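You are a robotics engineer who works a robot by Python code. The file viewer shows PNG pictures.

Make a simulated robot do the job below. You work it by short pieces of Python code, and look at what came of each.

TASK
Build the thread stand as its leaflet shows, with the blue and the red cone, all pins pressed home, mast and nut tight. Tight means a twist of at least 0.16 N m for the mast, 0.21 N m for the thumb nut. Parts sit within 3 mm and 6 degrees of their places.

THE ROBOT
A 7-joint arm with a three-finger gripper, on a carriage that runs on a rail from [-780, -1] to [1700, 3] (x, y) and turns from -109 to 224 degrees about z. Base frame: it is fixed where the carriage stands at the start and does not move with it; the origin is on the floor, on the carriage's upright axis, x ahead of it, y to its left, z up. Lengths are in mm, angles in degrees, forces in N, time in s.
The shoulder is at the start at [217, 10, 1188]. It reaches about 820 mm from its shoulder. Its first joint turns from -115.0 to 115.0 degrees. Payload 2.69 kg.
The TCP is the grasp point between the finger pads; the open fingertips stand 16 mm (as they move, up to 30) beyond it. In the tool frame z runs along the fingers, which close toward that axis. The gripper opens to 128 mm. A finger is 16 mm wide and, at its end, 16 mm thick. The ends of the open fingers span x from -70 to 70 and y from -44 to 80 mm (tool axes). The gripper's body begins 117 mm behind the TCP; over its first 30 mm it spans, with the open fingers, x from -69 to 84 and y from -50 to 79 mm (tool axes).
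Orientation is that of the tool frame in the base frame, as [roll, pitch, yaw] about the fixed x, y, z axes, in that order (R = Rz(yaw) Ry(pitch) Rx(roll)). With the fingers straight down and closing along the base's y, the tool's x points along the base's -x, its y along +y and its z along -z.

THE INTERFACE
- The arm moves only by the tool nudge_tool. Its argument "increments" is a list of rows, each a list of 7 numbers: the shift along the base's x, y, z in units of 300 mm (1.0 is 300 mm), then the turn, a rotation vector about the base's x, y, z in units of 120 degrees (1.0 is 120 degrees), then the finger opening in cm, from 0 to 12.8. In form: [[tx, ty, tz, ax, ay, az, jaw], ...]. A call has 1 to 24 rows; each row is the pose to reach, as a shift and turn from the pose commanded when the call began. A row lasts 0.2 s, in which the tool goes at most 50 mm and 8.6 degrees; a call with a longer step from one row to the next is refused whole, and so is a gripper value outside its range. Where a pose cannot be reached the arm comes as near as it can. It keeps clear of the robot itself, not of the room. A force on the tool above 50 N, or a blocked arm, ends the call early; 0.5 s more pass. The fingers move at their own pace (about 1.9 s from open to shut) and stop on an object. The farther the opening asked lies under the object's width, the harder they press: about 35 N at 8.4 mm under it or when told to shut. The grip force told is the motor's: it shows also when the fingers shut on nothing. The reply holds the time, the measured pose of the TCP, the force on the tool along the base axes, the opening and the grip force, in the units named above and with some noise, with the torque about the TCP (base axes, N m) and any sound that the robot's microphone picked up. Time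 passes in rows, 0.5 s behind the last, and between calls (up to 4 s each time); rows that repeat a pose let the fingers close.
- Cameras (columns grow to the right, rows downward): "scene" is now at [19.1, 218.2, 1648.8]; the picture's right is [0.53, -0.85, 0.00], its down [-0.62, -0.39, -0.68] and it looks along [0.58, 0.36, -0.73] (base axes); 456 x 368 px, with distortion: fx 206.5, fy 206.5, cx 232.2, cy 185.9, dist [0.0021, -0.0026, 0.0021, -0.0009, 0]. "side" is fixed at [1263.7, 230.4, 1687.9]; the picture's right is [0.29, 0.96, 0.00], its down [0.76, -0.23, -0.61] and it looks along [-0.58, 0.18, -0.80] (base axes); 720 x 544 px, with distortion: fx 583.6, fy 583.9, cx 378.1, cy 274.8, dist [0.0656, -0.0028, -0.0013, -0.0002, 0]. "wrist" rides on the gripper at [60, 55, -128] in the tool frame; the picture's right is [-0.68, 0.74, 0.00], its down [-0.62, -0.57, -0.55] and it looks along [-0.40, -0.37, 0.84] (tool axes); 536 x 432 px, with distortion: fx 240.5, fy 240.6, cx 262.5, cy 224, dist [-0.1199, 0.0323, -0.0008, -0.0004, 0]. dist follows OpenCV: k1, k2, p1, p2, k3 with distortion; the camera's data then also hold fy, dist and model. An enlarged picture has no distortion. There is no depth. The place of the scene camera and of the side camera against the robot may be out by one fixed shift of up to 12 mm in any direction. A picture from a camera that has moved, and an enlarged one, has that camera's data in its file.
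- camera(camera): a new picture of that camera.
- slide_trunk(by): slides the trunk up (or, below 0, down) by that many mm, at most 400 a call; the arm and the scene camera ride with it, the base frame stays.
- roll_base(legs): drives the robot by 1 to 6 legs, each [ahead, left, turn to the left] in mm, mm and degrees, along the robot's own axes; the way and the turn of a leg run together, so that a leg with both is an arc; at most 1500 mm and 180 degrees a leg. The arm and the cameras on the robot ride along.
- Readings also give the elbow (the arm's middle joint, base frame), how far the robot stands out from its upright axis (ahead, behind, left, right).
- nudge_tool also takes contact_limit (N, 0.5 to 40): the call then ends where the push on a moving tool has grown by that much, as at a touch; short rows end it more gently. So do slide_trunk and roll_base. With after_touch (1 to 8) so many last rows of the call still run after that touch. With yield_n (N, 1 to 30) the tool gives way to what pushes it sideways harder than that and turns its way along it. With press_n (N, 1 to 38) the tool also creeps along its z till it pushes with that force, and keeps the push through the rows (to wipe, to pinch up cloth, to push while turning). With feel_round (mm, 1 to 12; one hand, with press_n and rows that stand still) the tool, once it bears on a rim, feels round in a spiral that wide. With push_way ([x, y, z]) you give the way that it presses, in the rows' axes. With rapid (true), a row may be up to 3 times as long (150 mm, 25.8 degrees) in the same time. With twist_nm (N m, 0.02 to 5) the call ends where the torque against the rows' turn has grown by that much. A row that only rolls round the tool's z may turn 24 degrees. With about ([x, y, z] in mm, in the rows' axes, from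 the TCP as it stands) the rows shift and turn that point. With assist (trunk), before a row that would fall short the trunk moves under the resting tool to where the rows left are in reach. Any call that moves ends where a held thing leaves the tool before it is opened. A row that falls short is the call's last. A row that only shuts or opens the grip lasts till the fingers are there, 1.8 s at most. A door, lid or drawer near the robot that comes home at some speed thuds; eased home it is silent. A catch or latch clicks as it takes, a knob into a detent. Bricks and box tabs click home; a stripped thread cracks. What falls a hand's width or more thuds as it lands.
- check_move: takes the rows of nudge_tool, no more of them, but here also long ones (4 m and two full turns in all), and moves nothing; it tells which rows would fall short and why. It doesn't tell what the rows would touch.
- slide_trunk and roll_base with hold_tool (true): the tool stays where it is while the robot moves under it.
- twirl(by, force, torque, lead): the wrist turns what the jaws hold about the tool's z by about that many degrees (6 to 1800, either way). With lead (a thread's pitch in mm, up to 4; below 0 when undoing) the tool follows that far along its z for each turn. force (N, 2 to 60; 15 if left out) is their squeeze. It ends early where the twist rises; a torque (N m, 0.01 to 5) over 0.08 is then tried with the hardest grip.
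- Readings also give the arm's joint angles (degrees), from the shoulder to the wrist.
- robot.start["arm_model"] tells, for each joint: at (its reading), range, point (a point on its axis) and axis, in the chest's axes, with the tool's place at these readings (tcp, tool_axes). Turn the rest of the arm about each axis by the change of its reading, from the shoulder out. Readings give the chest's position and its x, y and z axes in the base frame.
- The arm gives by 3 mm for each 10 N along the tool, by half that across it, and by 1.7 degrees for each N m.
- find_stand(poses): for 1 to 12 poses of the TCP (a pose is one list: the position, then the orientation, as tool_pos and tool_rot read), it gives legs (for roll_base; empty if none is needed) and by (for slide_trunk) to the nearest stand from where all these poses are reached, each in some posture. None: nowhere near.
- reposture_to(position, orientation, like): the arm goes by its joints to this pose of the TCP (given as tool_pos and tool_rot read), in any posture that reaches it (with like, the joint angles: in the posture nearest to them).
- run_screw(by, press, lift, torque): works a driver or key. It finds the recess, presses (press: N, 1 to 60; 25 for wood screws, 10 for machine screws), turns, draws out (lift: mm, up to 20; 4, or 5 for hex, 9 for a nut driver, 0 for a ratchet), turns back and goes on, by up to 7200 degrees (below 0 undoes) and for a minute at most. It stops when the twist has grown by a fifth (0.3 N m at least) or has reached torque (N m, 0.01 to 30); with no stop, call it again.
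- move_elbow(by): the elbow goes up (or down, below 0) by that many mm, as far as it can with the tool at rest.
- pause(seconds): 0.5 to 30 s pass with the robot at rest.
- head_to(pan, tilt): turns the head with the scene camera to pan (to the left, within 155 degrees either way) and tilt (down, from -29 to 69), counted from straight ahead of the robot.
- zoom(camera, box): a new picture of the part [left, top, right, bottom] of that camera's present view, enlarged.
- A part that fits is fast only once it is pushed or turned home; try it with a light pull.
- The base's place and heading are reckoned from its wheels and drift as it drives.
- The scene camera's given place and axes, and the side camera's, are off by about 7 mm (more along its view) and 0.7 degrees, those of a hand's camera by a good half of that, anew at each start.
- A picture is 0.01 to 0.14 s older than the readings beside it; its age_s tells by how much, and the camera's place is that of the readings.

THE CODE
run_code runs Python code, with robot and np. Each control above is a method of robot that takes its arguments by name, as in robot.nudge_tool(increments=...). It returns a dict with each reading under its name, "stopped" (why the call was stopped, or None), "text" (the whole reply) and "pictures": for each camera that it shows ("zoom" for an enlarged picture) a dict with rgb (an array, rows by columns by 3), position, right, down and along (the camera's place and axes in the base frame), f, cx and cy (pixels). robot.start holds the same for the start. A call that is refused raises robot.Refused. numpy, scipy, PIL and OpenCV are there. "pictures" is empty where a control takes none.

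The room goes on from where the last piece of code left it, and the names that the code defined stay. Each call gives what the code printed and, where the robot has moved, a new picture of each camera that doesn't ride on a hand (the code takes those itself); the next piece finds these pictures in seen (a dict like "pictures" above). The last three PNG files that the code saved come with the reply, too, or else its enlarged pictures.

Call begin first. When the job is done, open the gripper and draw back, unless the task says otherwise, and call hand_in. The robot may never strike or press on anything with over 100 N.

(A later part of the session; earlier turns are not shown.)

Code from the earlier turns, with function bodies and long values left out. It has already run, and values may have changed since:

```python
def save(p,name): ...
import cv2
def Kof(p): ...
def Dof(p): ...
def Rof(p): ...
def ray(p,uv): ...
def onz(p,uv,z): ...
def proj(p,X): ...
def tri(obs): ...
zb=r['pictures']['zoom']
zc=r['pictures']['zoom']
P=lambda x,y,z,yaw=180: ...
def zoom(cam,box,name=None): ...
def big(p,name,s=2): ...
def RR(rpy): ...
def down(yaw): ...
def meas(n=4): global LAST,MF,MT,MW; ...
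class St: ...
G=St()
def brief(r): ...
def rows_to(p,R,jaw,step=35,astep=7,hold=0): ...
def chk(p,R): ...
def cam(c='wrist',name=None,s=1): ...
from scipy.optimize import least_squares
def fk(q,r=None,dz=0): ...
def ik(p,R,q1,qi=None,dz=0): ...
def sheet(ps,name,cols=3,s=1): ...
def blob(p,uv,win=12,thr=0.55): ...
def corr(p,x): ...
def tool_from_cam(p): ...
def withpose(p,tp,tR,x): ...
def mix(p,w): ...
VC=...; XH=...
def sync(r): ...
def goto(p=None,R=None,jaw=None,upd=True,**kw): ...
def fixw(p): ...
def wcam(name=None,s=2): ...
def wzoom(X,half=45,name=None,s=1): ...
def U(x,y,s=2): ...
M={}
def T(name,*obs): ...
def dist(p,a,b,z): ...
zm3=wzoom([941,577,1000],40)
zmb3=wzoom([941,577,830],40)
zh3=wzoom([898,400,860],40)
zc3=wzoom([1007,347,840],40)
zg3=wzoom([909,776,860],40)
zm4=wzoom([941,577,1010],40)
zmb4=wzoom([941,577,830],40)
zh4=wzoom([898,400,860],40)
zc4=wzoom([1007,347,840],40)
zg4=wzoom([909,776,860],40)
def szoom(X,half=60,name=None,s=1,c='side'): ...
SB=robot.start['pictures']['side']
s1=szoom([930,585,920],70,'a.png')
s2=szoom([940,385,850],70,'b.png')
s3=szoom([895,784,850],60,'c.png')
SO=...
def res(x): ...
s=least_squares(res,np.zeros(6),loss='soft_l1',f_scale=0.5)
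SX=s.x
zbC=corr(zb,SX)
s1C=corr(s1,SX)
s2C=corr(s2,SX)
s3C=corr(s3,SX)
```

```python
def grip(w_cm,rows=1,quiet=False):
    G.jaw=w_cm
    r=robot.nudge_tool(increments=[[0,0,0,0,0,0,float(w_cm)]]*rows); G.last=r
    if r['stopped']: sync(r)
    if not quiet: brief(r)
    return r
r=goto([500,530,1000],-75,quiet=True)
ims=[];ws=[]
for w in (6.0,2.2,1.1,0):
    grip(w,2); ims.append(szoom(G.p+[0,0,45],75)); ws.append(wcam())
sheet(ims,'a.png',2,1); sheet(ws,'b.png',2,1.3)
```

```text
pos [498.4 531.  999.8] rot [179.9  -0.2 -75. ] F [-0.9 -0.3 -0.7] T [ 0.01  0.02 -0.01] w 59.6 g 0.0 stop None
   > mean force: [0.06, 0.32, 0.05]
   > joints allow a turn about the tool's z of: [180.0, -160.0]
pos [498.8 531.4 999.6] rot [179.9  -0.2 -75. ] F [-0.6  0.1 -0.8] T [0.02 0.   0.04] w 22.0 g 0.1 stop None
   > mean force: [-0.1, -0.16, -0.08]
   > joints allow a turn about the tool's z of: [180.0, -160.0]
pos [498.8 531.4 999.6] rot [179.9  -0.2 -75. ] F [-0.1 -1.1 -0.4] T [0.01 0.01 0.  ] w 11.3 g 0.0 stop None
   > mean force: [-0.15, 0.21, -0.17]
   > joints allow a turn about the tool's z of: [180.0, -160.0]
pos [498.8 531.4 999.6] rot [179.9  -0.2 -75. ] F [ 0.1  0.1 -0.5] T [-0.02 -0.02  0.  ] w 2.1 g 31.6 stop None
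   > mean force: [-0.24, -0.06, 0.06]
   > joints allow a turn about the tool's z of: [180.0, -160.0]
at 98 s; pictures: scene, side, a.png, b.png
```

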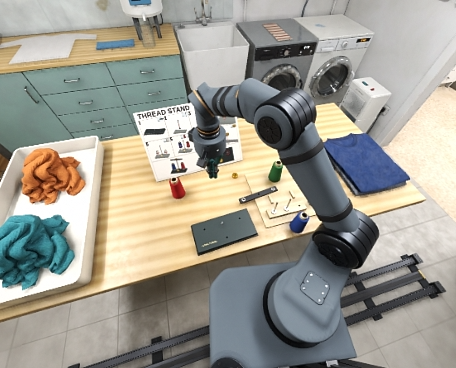

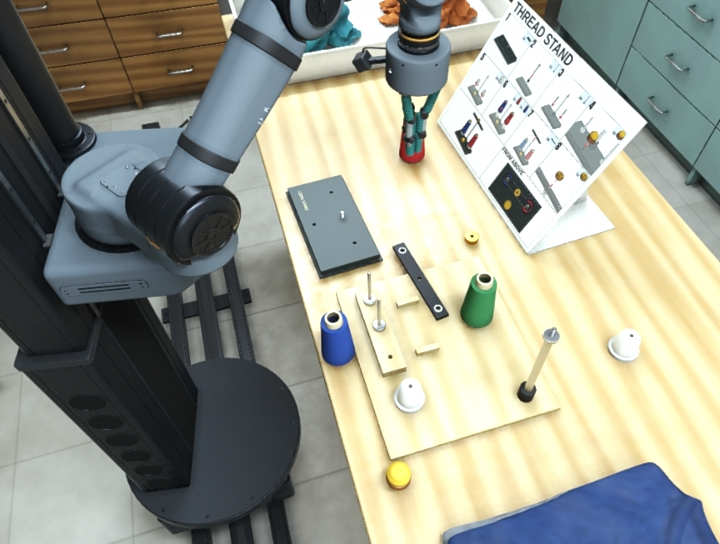

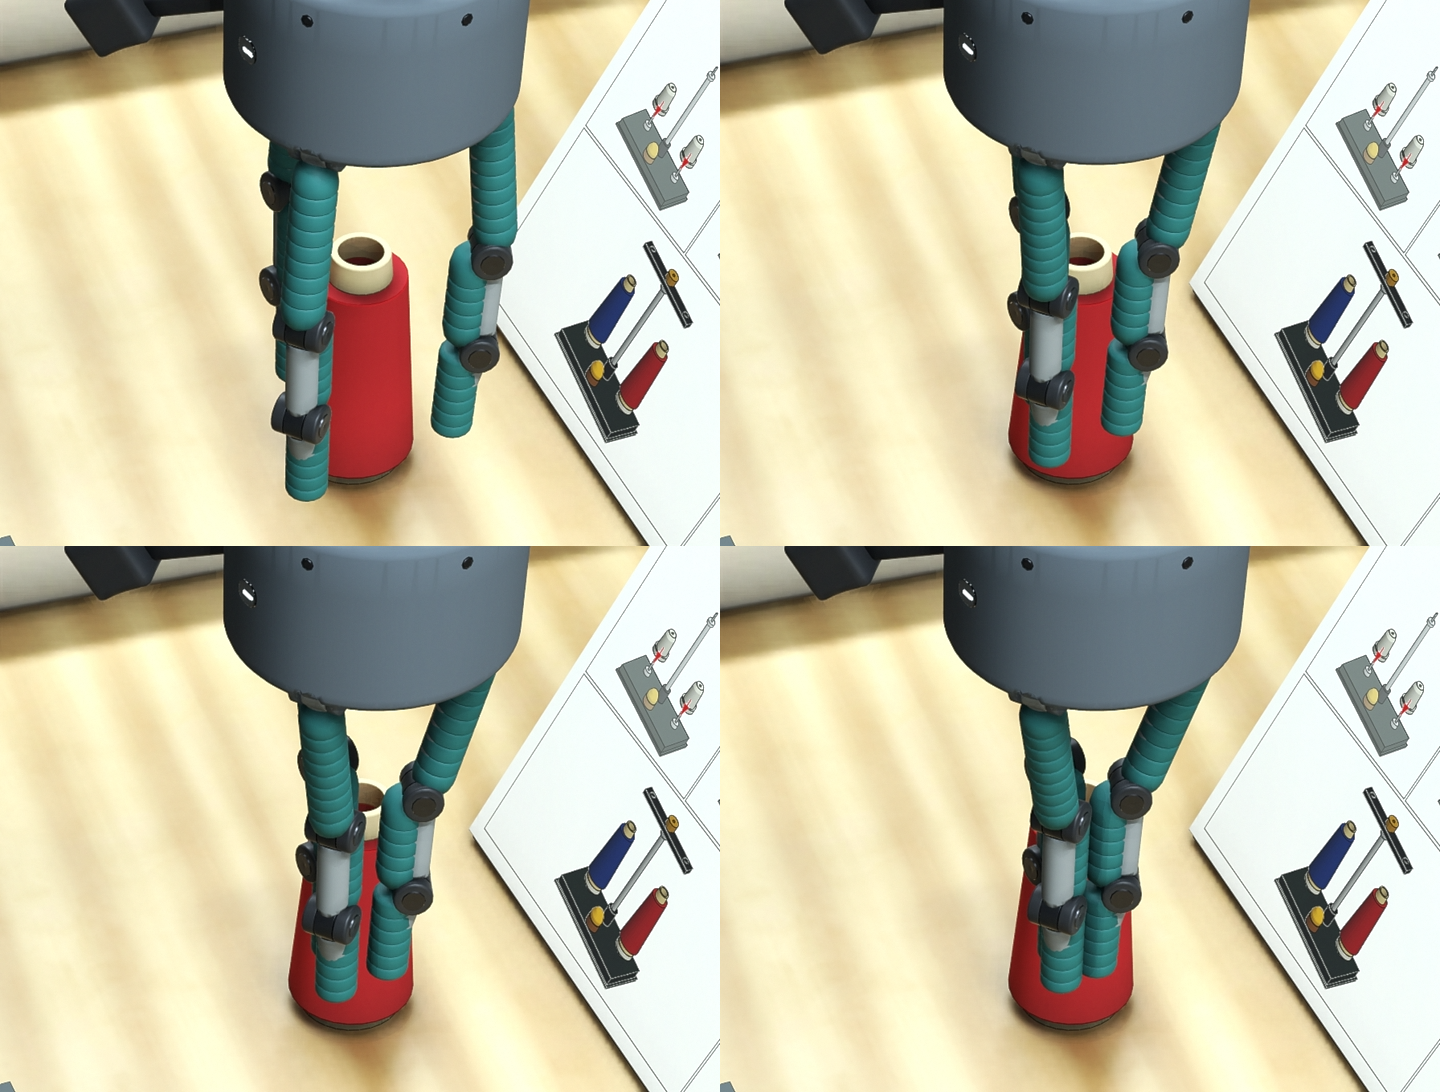

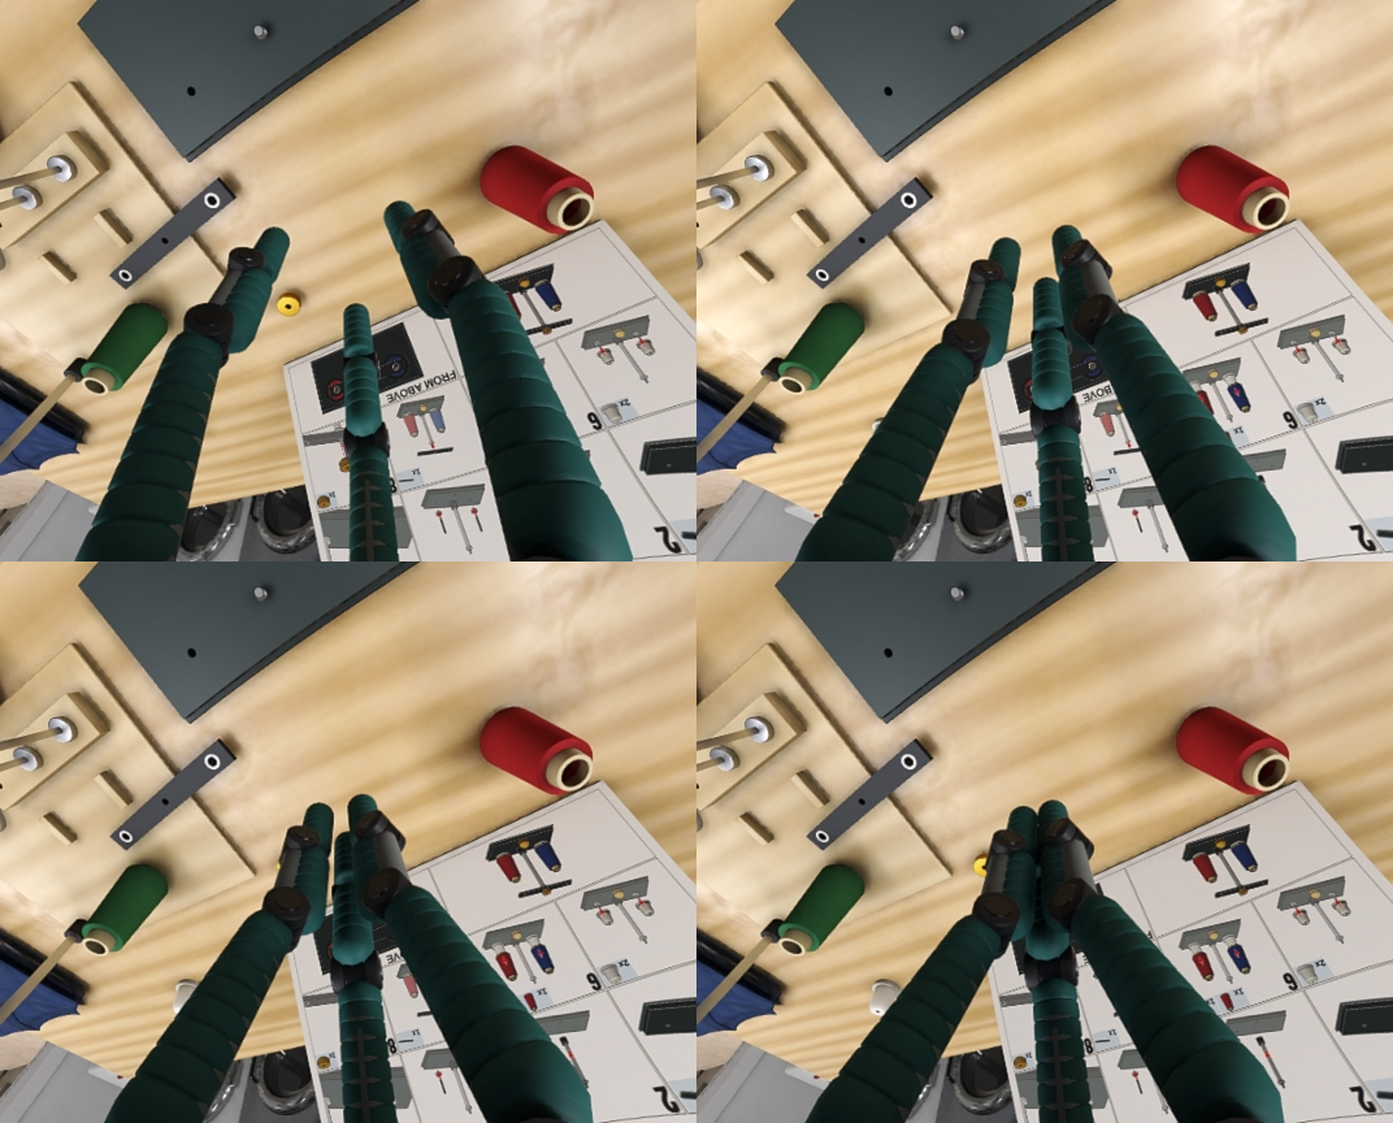

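```python
def touch(dz,limit=3,step=2.0,**kw):
    n=int(np.ceil(abs(dz)/step)); assert n<=24
    rows=[[0,0,float(dz*(i+1)/n/300),0,0,0,float(G.jaw)] for i in range(n)]
    p0=G.p.copy(); R0=G.R; n0=G.n
    r=robot.nudge_tool(increments=rows,contact_limit=limit,**kw); G.last=r
    if r['stopped']:
        G.p=np.array([p0[0],p0[1],r['tool_pos'][2]]); G.n=min(n0,2)
    else: G.p=p0+[0,0,dz]
    brief(r); return r
for w in (0.6,2.7,5.0):
    grip(w,2,quiet=True)
    goto([500,530,866],-75,quiet=True)
    r=touch(-24,3,1.0)
    goto([500,530,870],-75)
```

```text
pos [500.1 530.2 848. ] rot [179.9  -0.2 -75. ] F [-0.4  0.1  0.5] T [ 0.01  0.01 -0.01] w 6.0 g 0.0 stop stopped in row 22: the force on the tool changed by as much as was asked; the commanded pose now lies on the row's line, as far along as the tool got
   > joints allow a turn about the tool's z of: [180.0, -170.0]
   > stopped in row 22: the force on the tool changed by as much as was asked; the commanded pose now lies on the row's line, as far along as the tool got
pos [499.6 531.3 868.5] rot [179.9   0.  -75. ] F [0.  0.  0.3] T [0.01 0.02 0.  ] w 6.0 g 0.1 stop None
   > joints allow a turn about the tool's z of: [180.0, -170.0]
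   err [-0.4  1.3 -1.5] [-0.03  0.1   0.  ] q [ 49.1 -89.5  55.3  77.5 -14.4  54.9   0.4]
pos [500.7 530.1 850.5] rot [179.9   0.  -75. ] F [-0.2  0.5  0.6] T [-0.01  0.    0.03] w 27.2 g 0.1 stop stopped in row 20: the force on the tool changed by as much as was asked; the commanded pose now lies on the row's line, as far along as the tool got
   > joints allow a turn about the tool's z of: [180.0, -170.0]
   > stopped in row 20: the force on the tool changed by as much as was asked; the commanded pose now lies on the row's line, as far along as the tool got
pos [500.  530.4 868.5] rot [179.9   0.  -75. ] F [ 0.5  0.6 -0.2] T [-0.01 -0.02  0.04] w 27.2 g 0.0 stop None
   > joints allow a turn about the tool's z of: [180.0, -170.0]
   err [ 0.   0.4 -1.5] [-0.03  0.1  -0.  ] q [ 48.9 -89.3  55.1  78.2 -14.3  54.4   0.5]
pos [499.6 529.9 849.3] rot [179.9   0.  -75. ] F [ 0.5 -0.1  0.3] T [ 0.   -0.03  0.02] w 50.2 g 0.1 stop stopped in row 19: the force on the tool changed by as much as was asked; the commanded pose now lies on the row's line, as far along as the tool got
   > joints allow a turn about the tool's z of: [170.0, -170.0]
   > stopped in row 19: the force on the tool changed by as much as was asked; the commanded pose now lies on the row's line, as far along as the tool got
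pos [499.9 529.9 872. ] rot [179.9   0.  -75. ] F [-0.7 -0.2  1. ] T [-0.02  0.    0.01] w 50.2 g 0.0 stop None
   > joints allow a turn about the tool's z of: [180.0, -170.0]
   err [-0.1 -0.1  2. ] [-0.03  0.1   0.  ] q [ 48.4 -88.7  54.5  78.7 -14.3  54.5   0.5]
at 120 s; pictures: scene, side
```

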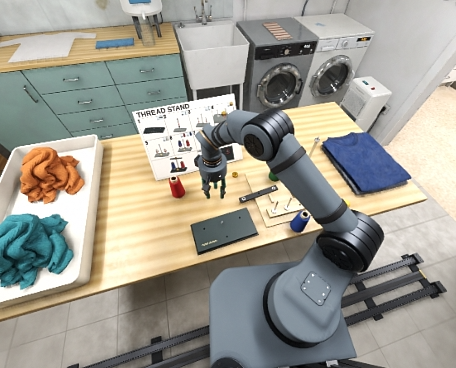

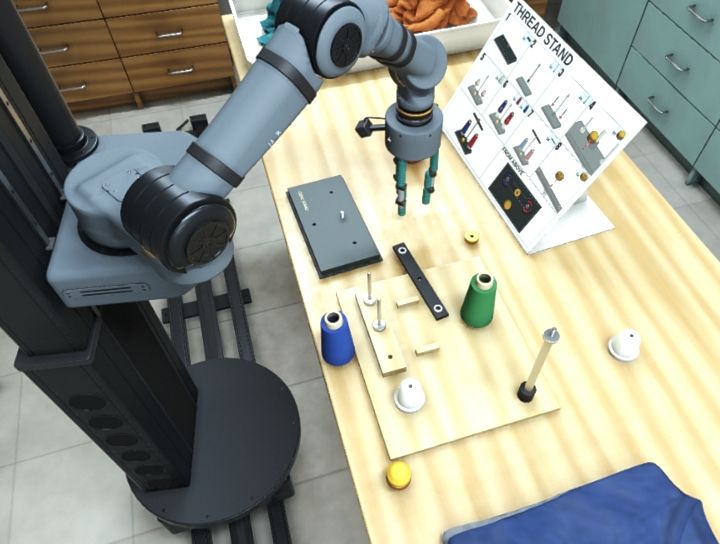

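```python
goto([500,530,900],-75,jaw=2.7,quiet=True)
goto([455,355,900],-75,quiet=True)
for i in range(2):
    goto([455,355,876],-75,quiet=True)
    r=touch(-16,3,0.7)
goto([455,355,900],-75)
```

```text
pos [456.5 354.  871.6] rot [179.9   0.2 -75. ] F [-0.6  0.2 -0.2] T [0.02 0.03 0.01] w 27.1 g 0.0 stop stopped in row 12: the force on the tool changed by as much as was asked; the commanded pose now lies on the row's line, as far along as the tool got
   > joints allow a turn about the tool's z of: [150.0, -200.0]
   > stopped in row 12: the force on the tool changed by as much as was asked; the commanded pose now lies on the row's line, as far along as the tool got
pos [456.2 354.8 871.2] rot [179.9   0.2 -75. ] F [-0.1  0.   0.3] T [ 0.05 -0.03  0.01] w 27.1 g 0.1 stop stopped in row 9: the force on the tool changed by as much as was asked; the commanded pose now lies on the row's line, as far along as the tool got
   > joints allow a turn about the tool's z of: [150.0, -200.0]
   > stopped in row 9: the force on the tool changed by as much as was asked; the commanded pose now lies on the row's line, as far along as the tool got
pos [455.  356.2 897.9] rot [-179.6   -0.1  -74.9] F [0.5 0.1 1. ] T [0.   0.02 0.  ] w 27.1 g 0.0 stop None
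   > joints allow a turn about the tool's z of: [150.0, -200.0]
   err [ 0.   1.2 -2.1] [ 0.01 -0.41  0.1 ] q [  58.  -118.4   39.5  106.3  -10.6   40.1   24.9]
at 130 s; pictures: scene, side
```

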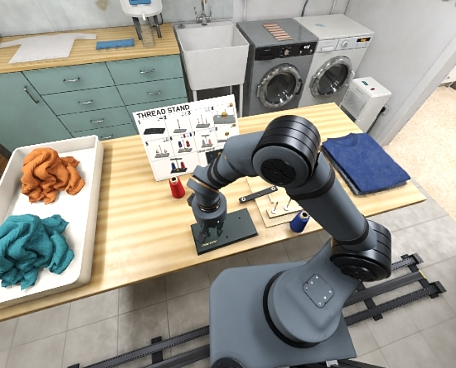

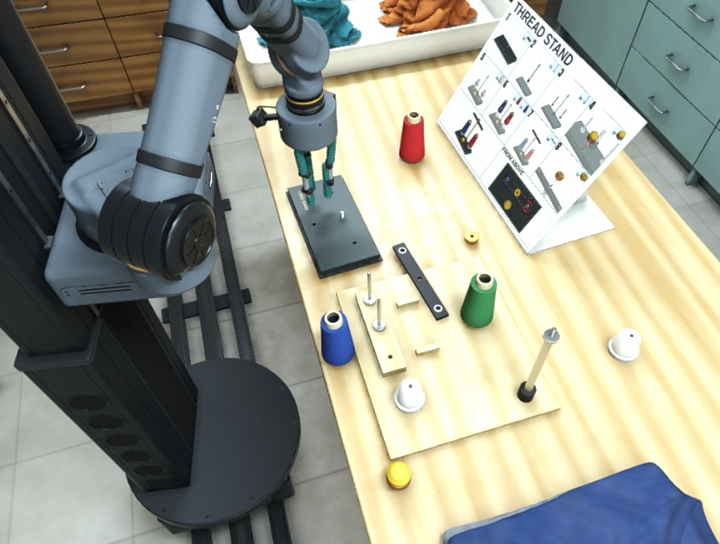

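```python
goto([520,420,1000],-75,jaw=6.0,quiet=True)
goto([760,480,1075],-60,quiet=True)
chk([943.2,571.2,1072],-60)
goto([943.2,571.2,1072],-60)
wcam(); za=wzoom(M['mtop'],40); zb2=wzoom(M['mhub'],40)
print(onz(za,(0,0),0), proj(za,[M['mtop'],M['mcol']]),proj(zb2,M['mhub']))
sheet([za,zb2],'a.png',2,1.3)
```

```text
every row is in reach
pos [ 942.8  570.2 1071.4] rot [-179.9    0.   -60.1] F [ 0.2 -0.1  0.7] T [ 0.03  0.02 -0.01] w 60.1 g 0.0 stop None
   > joints allow a turn about the tool's z of: [280.0, -70.0]
   err [-0.4 -1.  -0.6] [ 0.05 -0.09 -0.1 ] q [ 40.2 -21.3  48.6  40.6 -35.8 110.5 -95. ]
[1192.11  822.46    0.  ] [[267.27 219.11]
 [264.41 158.62]] [[267.56 221.73]]
at 136 s; pictures: scene, side, a.png
```

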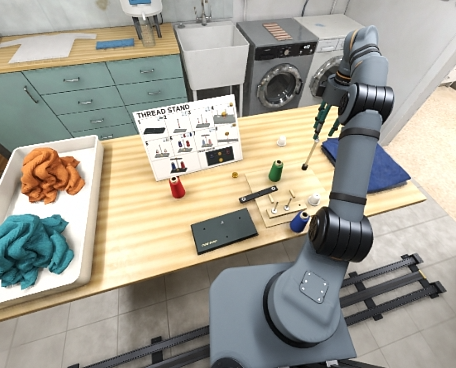

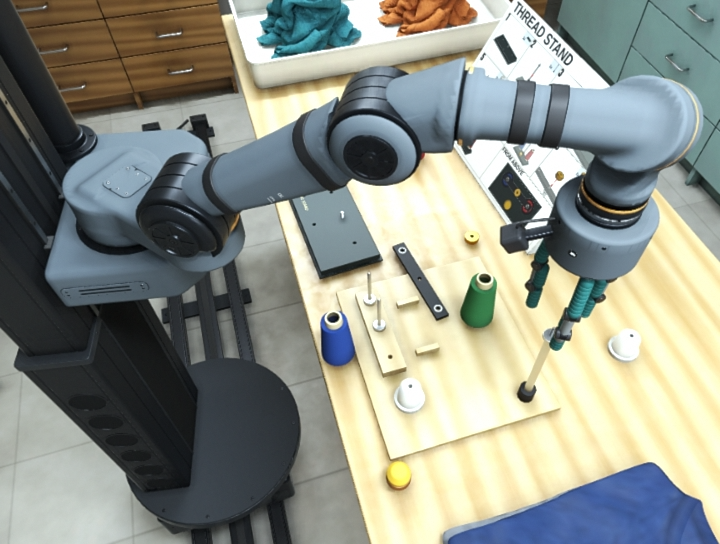

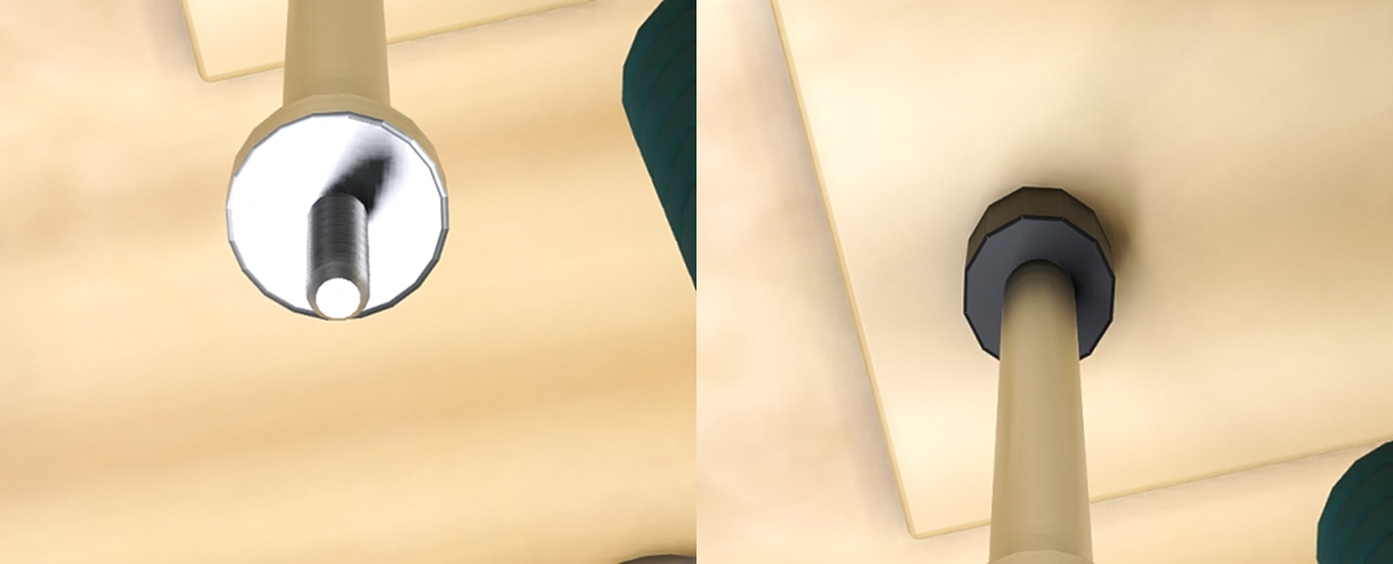

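```python
print(onz(za,U(338,298,1.3),1028.9),onz(za,U(337,216,1.3),1010.3))
T('mtop',(zm3,(265,330)),(zm4,(257,263)),(s1C,(427,95)),(za,U(338,298,1.3)))
T('mcol',(zm3,(240,253)),(zm4,(283,182)),(s1C,(412,132)),(za,U(337,216,1.3)))
mx,my=943.5,570.8
goto([mx,my,1030],-60,step=15,quiet=True)
goto([mx,my,985],-60,step=15,quiet=True,contact_limit=4)
r=goto([mx,my,936],-60,step=10,contact_limit=4)
grip(3.0,2)
wcam('a.png'); szoom([mx,my,960],90,'b.png',1.3)
```

```text
[ 944.42  572.03 1028.9 ] [ 944.42  572.13 1010.3 ]
mtop [ 943.62  571.18 1029.01] [0.31, 0.87, 0.61, 1.05]
mcol [ 943.61  571.35 1010.74] [0.23, 0.87, 0.69, 0.93]
pos [942.9 571.1 935. ] rot [-179.9    0.   -60. ] F [-0.1  0.4  0.1] T [ 0.02  0.01 -0.01] w 60.1 g 0.1 stop None
   > joints allow a turn about the tool's z of: [250.0, -90.0]
   err [-0.6  0.3 -1. ] [ 0.05 -0.09 -0.  ] q [ 55.  -40.2  58.6  53.7 -22.8  80.  -77.9]
pos [943.  571.3 935.1] rot [-179.9    0.   -60. ] F [-0.3  0.  -0.6] T [ 0.01 -0.02  0.03] w 30.2 g 0.1 stop None
   > mean force: [0.1, 0.16, -0.03]
   > joints allow a turn about the tool's z of: [250.0, -90.0]
at 143 s; pictures: scene, side, a.png, b.png
```

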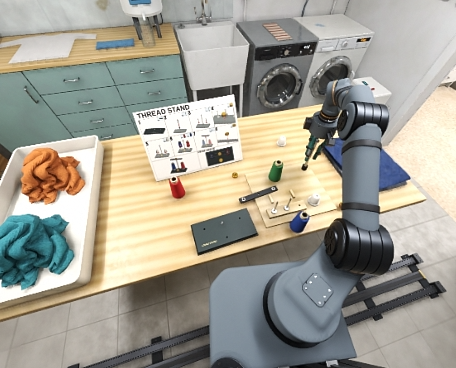

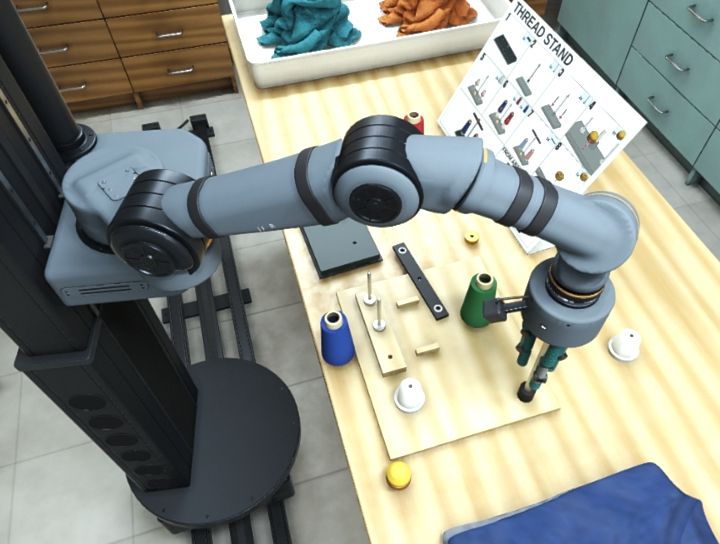

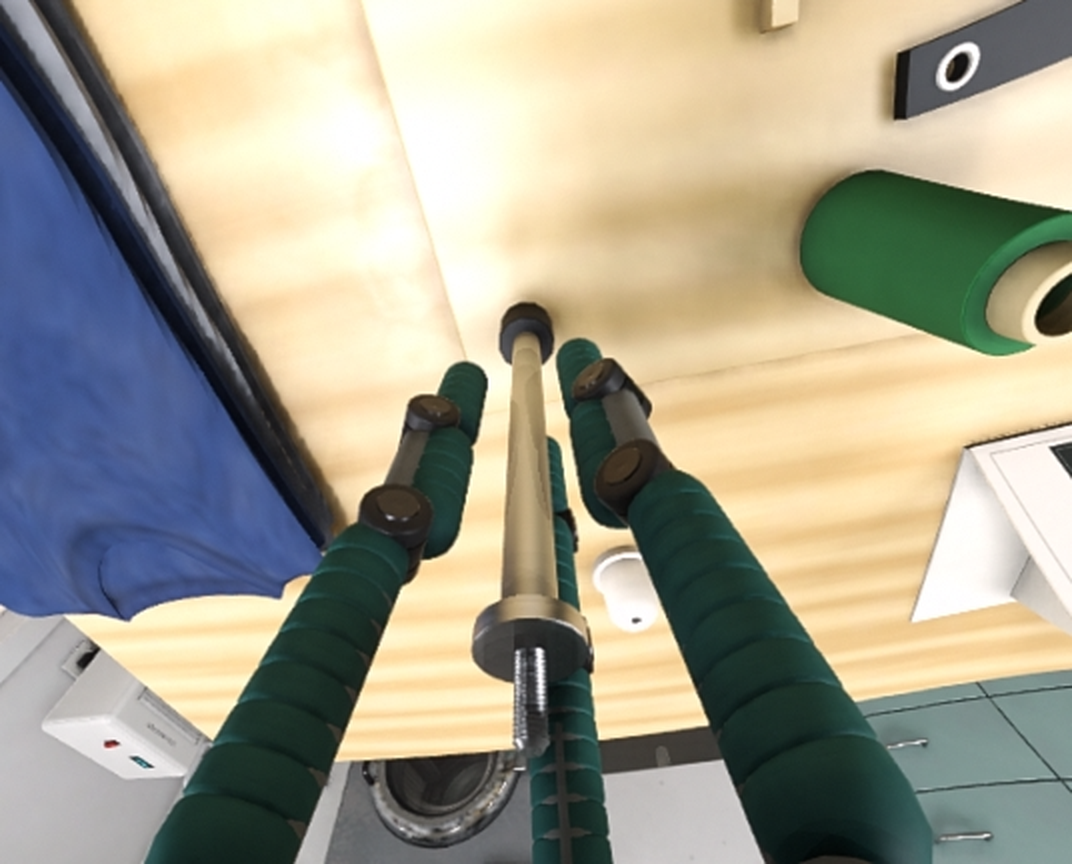

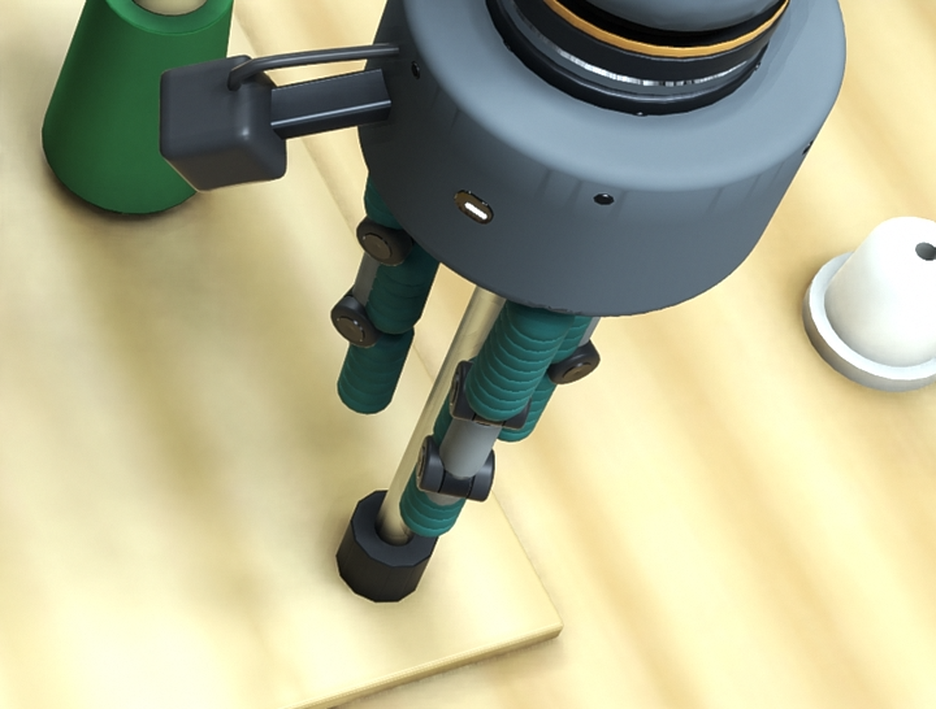

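```python
grip(1.6,2); grip(1.0,2); grip(0,3)
wcam('a.png'); szoom([mx,my,900],70,'b.png',1.3)
```

```text
pos [943.  571.3 935.1] rot [-179.9    0.   -60. ] F [ 0.4  0.3 -0.5] T [ 0.01 -0.02  0.  ] w 16.3 g 0.1 stop None
   > mean force: [0.03, 0.01, 0.21]
   > joints allow a turn about the tool's z of: [250.0, -90.0]
pos [943.  571.3 935. ] rot [-179.9    0.   -60. ] F [-0.7  0.8 -0.5] T [ 0.02  0.01 -0.01] w 11.7 g 5.5 stop None
   > mean force: [0.02, -0.07, 0.05]
   > joints allow a turn about the tool's z of: [250.0, -90.0]
pos [943.  571.3 934.9] rot [-179.9    0.   -60. ] F [0.3 0.2 0.6] T [-0.01  0.01  0.02] w 11.7 g 35.7 stop None
   > mean force: [0.28, -0.1, 0.22]
   > joints allow a turn about the tool's z of: [250.0, -90.0]
at 146 s; pictures: scene, side, a.png, b.png
```

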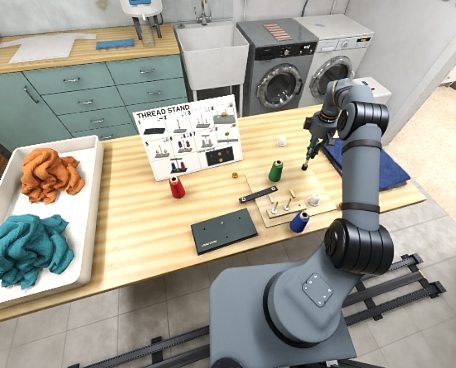

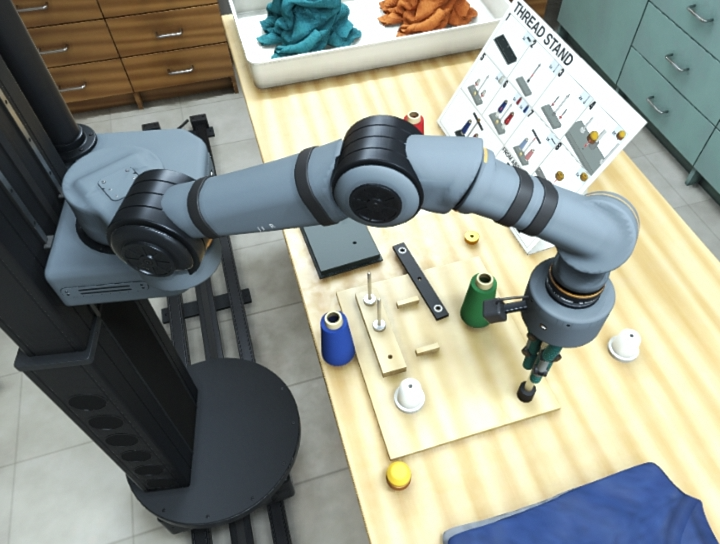

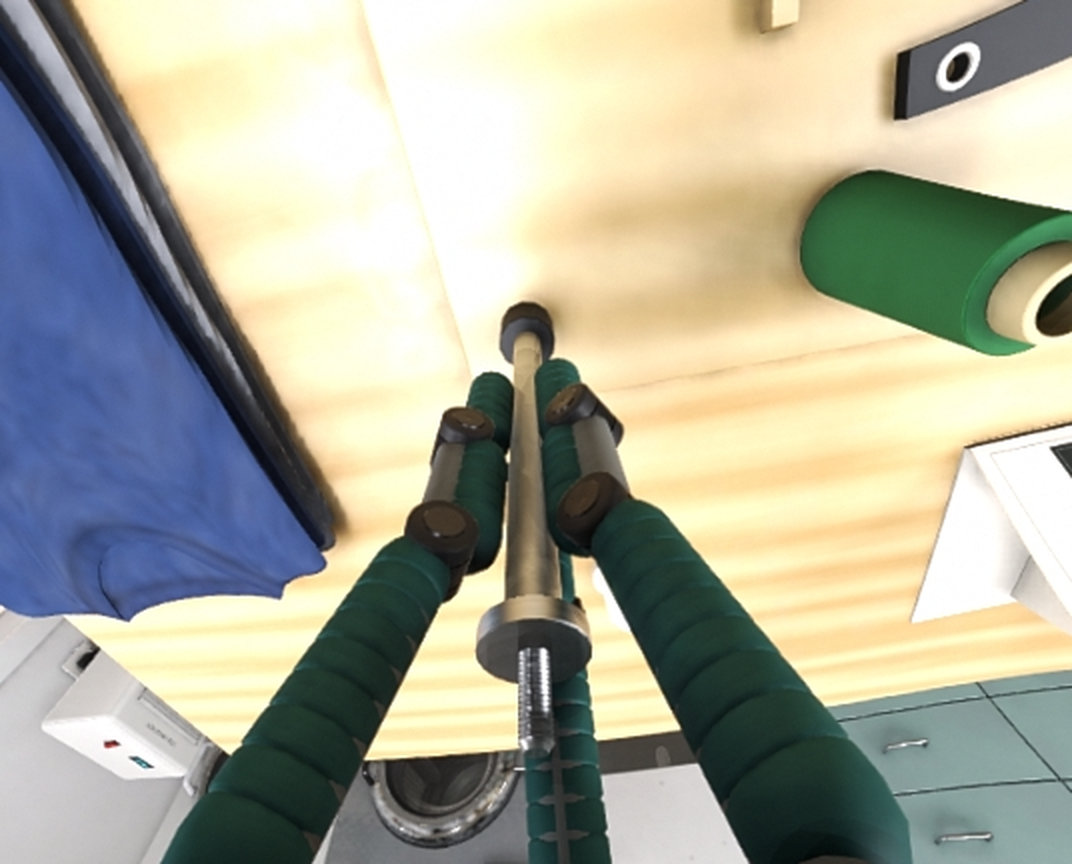

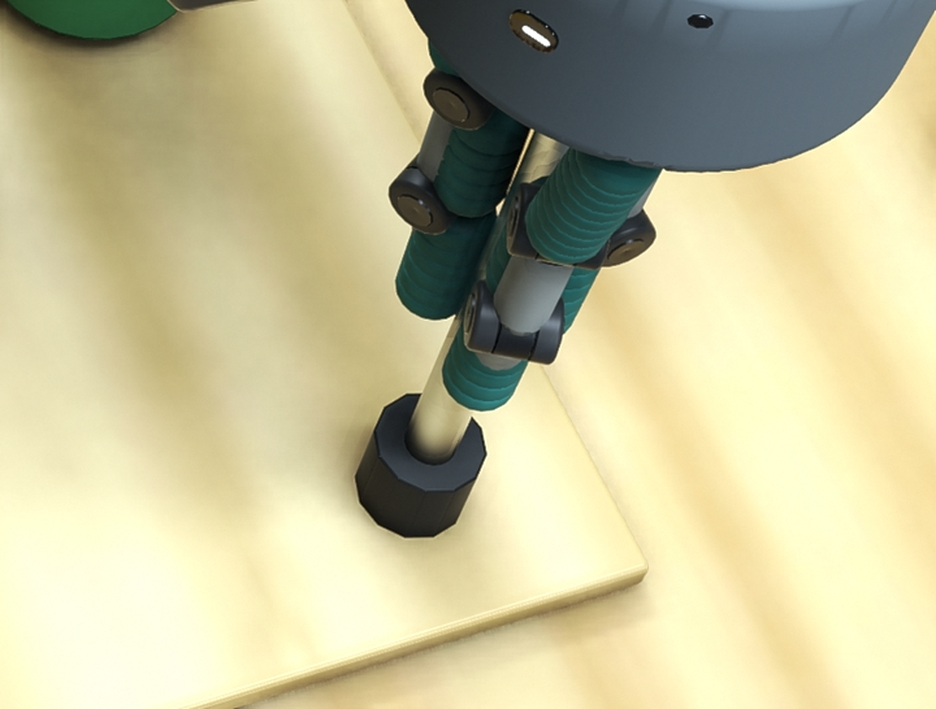

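```python
goto([mx,my,960],-60,step=8)
goto([mx-30,my-30,1080],-60,step=20,quiet=True)
goto([700,470,1080],-30,quiet=True)
ST=np.array([496.15,393.55])
goto([*ST,1060],30)
goto([*ST,975],60,step=15)
wcam(); za=wzoom([*ST,860],35); sa=szoom([*ST,865],35); ca=szoom([*ST,860],20,c='scene')
sheet([za,sa,ca],'a.png',2,1.2)
```

```text
pos [944.4 570.4 960.2] rot [-179.9    0.1  -60. ] F [ 0.6  0.3 -1.1] T [ 0.    0.   -0.01] w 11.7 g 35.2 stop None
   > joints allow a turn about the tool's z of: [250.0, -90.0]
   err [ 0.9 -0.4  0.2] [ 0.14 -0.04 -0.  ] q [ 53.5 -38.2  56.   53.2 -24.2  83.9 -79.8]
pos [ 495.3  394.  1060.6] rot [-179.9   -0.1   30.2] F [-0.4  0.1 -1.6] T [-0.01  0.01  0.01] w 11.6 g 34.5 stop None
   > joints allow a turn about the tool's z of: [280.0, -70.0]
   err [-0.85  0.45  0.6 ] [ 0.14 -0.04  0.2 ] q [ 45.2 -98.3  15.3 102.7 -20.4  73.  -97.6]
pos [496.3 394.2 973.7] rot [179.9   0.2  59.9] F [-0.2  0.2 -1.5] T [0.   0.02 0.02] w 11.6 g 34.7 stop None
   > joints allow a turn about the tool's z of: [300.0, -50.0]
   err [ 0.15  0.65 -1.3 ] [-0.22  0.01 -0.1 ] q [  48.5 -101.    24.9  110.2  -13.7   52.5 -121.8]
at 155 s; pictures: scene, side, a.png
```

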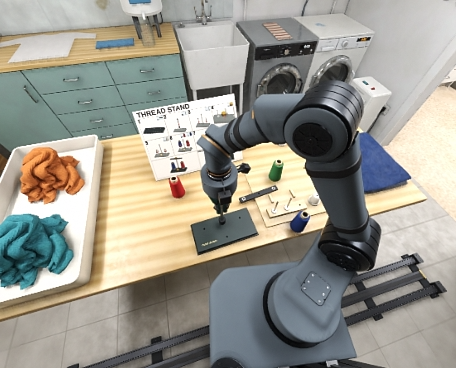

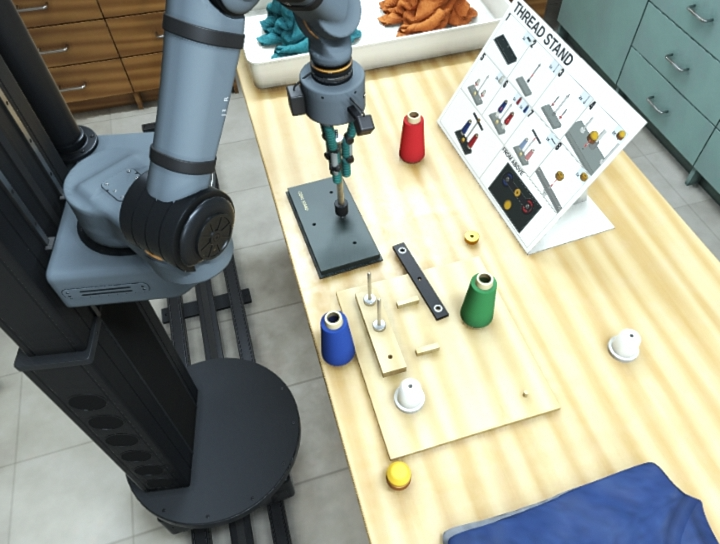

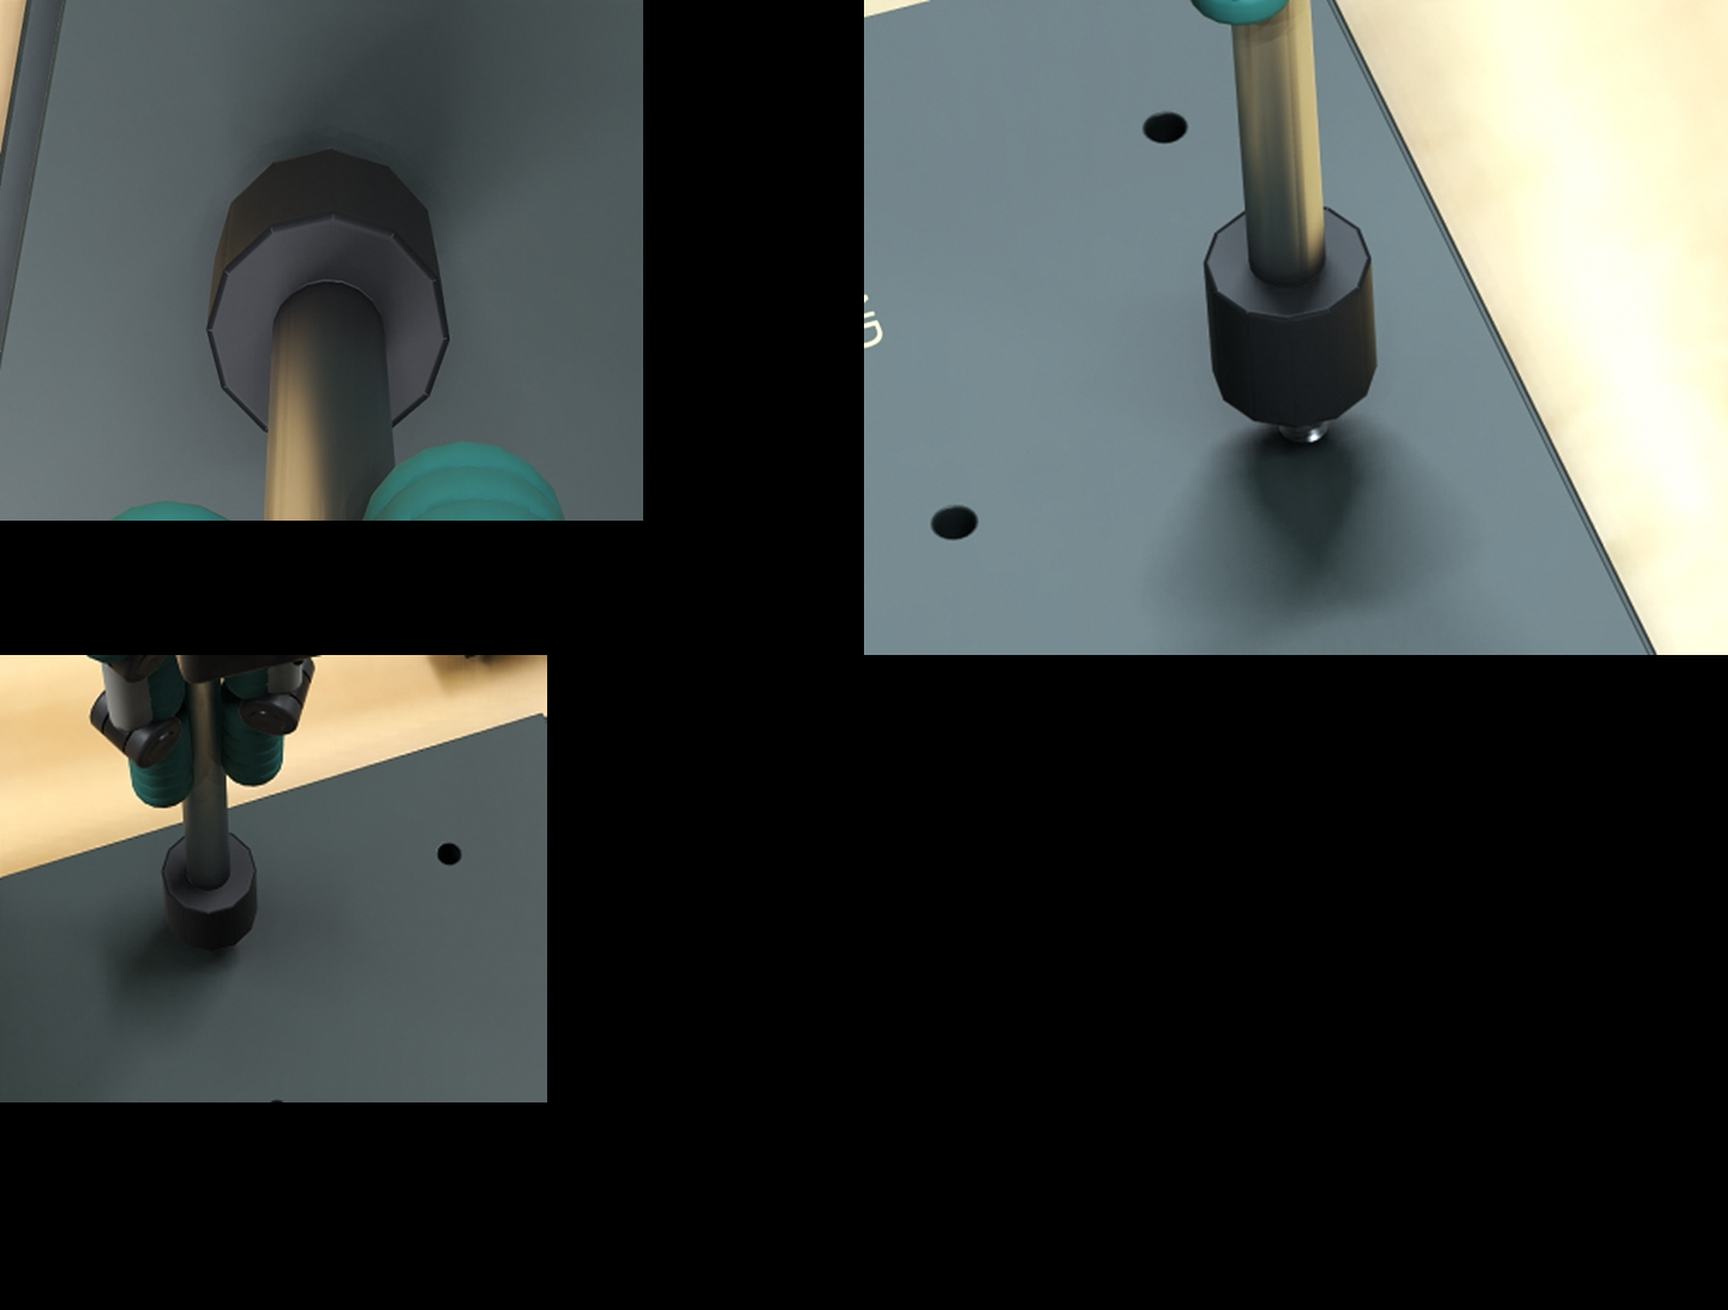

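```python
T('hubnow',(za,U(328,333,1.2)),(sa,U(1287-864,262,1.2)))
def ring(p,c,r,img=None,col=(255,0,0),s=1,n=48):
    a=np.linspace(0,2*np.pi,n+1); pts=np.array(c)+np.c_[r*np.cos(a),r*np.sin(a),0*a]
    uv=(proj(p,pts)+0.5)*s-0.5
    cv2.polylines(img,[np.round(uv*16).astype(np.int32)],False,col,1,cv2.LINE_AA,4)
def over(p,rings,s=2):
    img=cv2.resize(np.ascontiguousarray(p['rgb']).astype(np.uint8),None,fx=s,fy=s,interpolation=cv2.INTER_CUBIC)
    for k,(c,r) in enumerate(rings): ring(p,c,r,img,[(255,0,0),(0,255,0),(0,128,255),(255,0,255),(255,255,0)][k%5],s)
    return img
h=M['hubnow']
rg=[(h,13),([*h[:2],h[2]-26],13),([*ST,841.2],4),([*ST,854],4),(M['A'],3.5),(M['C'],3.5)]
sheet([over(sa,rg,1.5),over(za,rg,1.5)],'a.png',2,1)
```

```text
hubnow [495.18 392.83 878.77] [0.2, 0.2]
at 155 s; pictures: none, as the robot has not moved
```

```python
sheet([over(sa,rg,1.5),over(za,rg,1.5)],'a.png',2,1)
wcam('b.png'); szoom([*ST,960],90,'c.png',1.5)
```

```text
at 155 s; pictures: b.png, c.png
```

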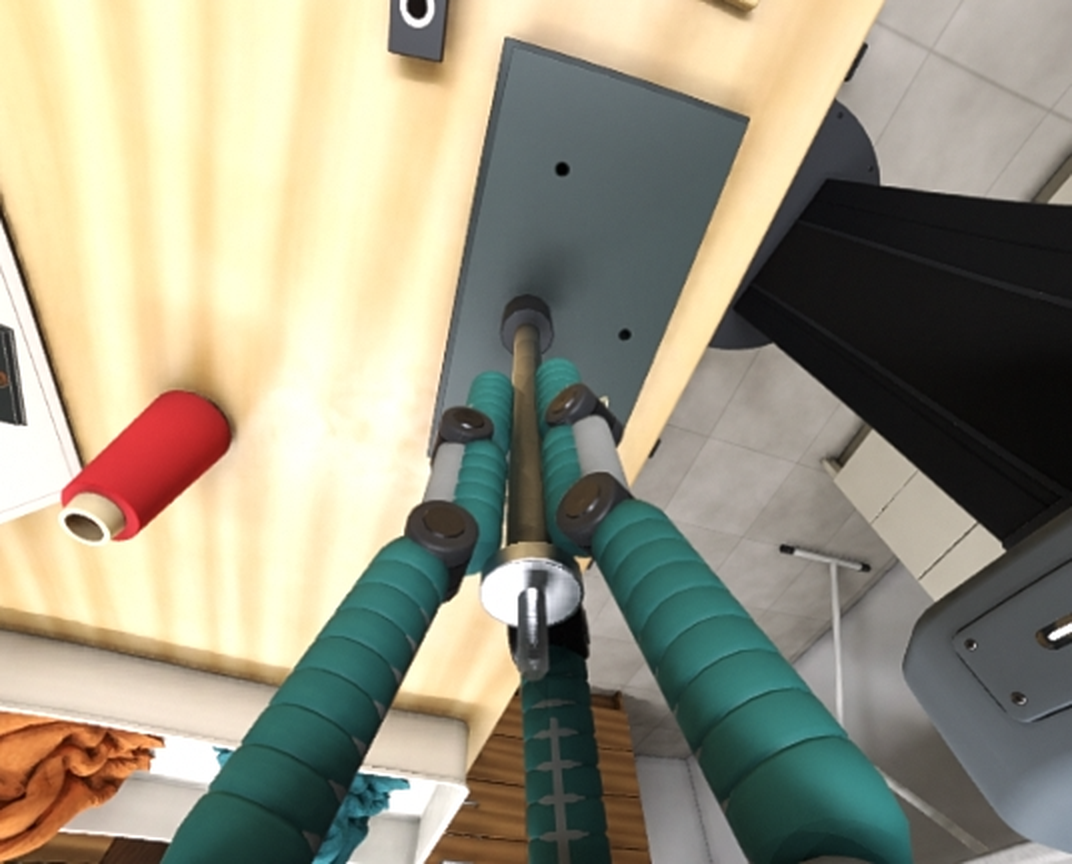

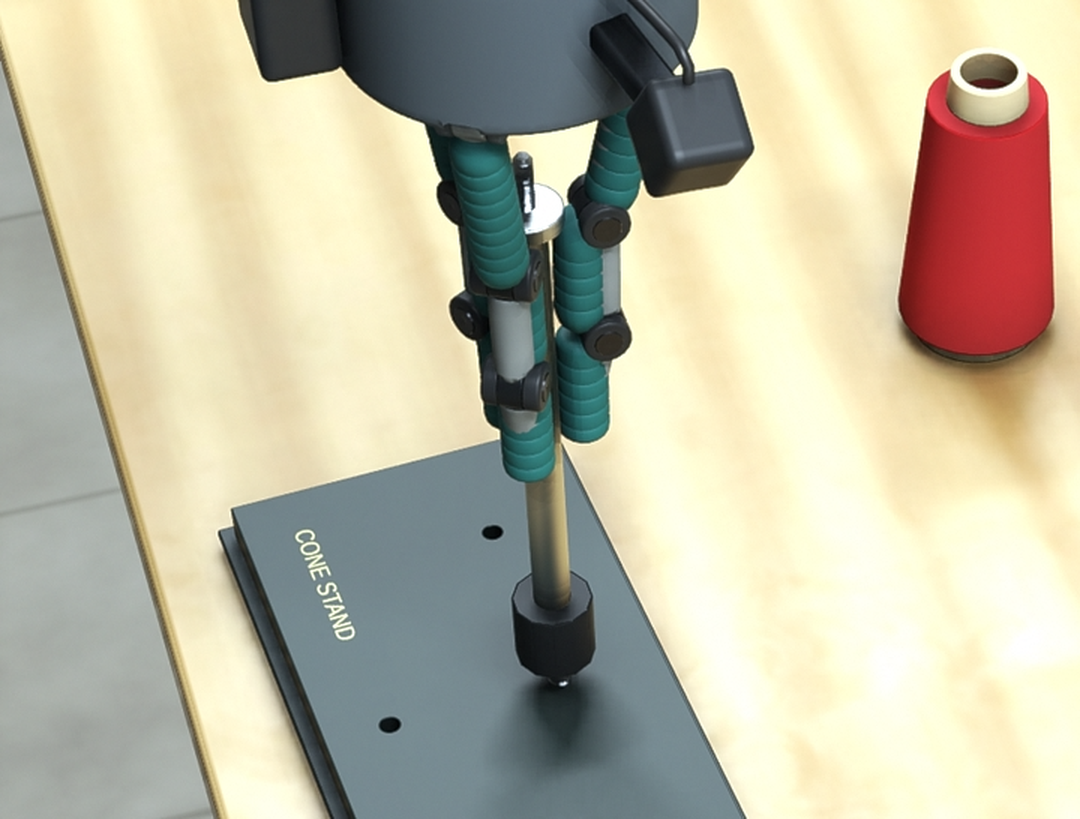

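```python
goto([ST[0]+0.6,ST[1]+0.9,976],60,upd=False)
r=touch(-10,3,0.5)
def look(X,hw=35,hs=35,name='a.png',s=1.2):
    wcam(); a=wzoom(X,hw); b=szoom(X,hs); sheet([a,b],name,2,s); return a,b
za,sa=look([*ST,860])
```

```text
pos [497.1 395.  975.9] rot [179.9   0.1  60. ] F [-0.1  0.1 -1.3] T [ 0.02 -0.01  0.01] w 11.6 g 35.3 stop None
   > joints allow a turn about the tool's z of: [300.0, -50.0]
   err [ 0.35  0.55 -0.1 ] [-0.14 -0.04  0.  ] q [  48.3 -100.7   24.6  110.   -13.9   53.  -122.1]
pos [496.4 393.1 964.9] rot [-180.     0.1   60. ] F [-2.  -0.8 -1.4] T [0.01 0.03 0.04] w 11.6 g 34.8 stop stopped in row 20: the force on the tool changed by as much as was asked; the commanded pose now lies on the row's line, as far along as the tool got
   > joints allow a turn about the tool's z of: [300.0, -50.0]
   > stopped in row 20: the force on the tool changed by as much as was asked; the commanded pose now lies on the row's line, as far along as the tool got
at 161 s; pictures: scene, side, a.png
```

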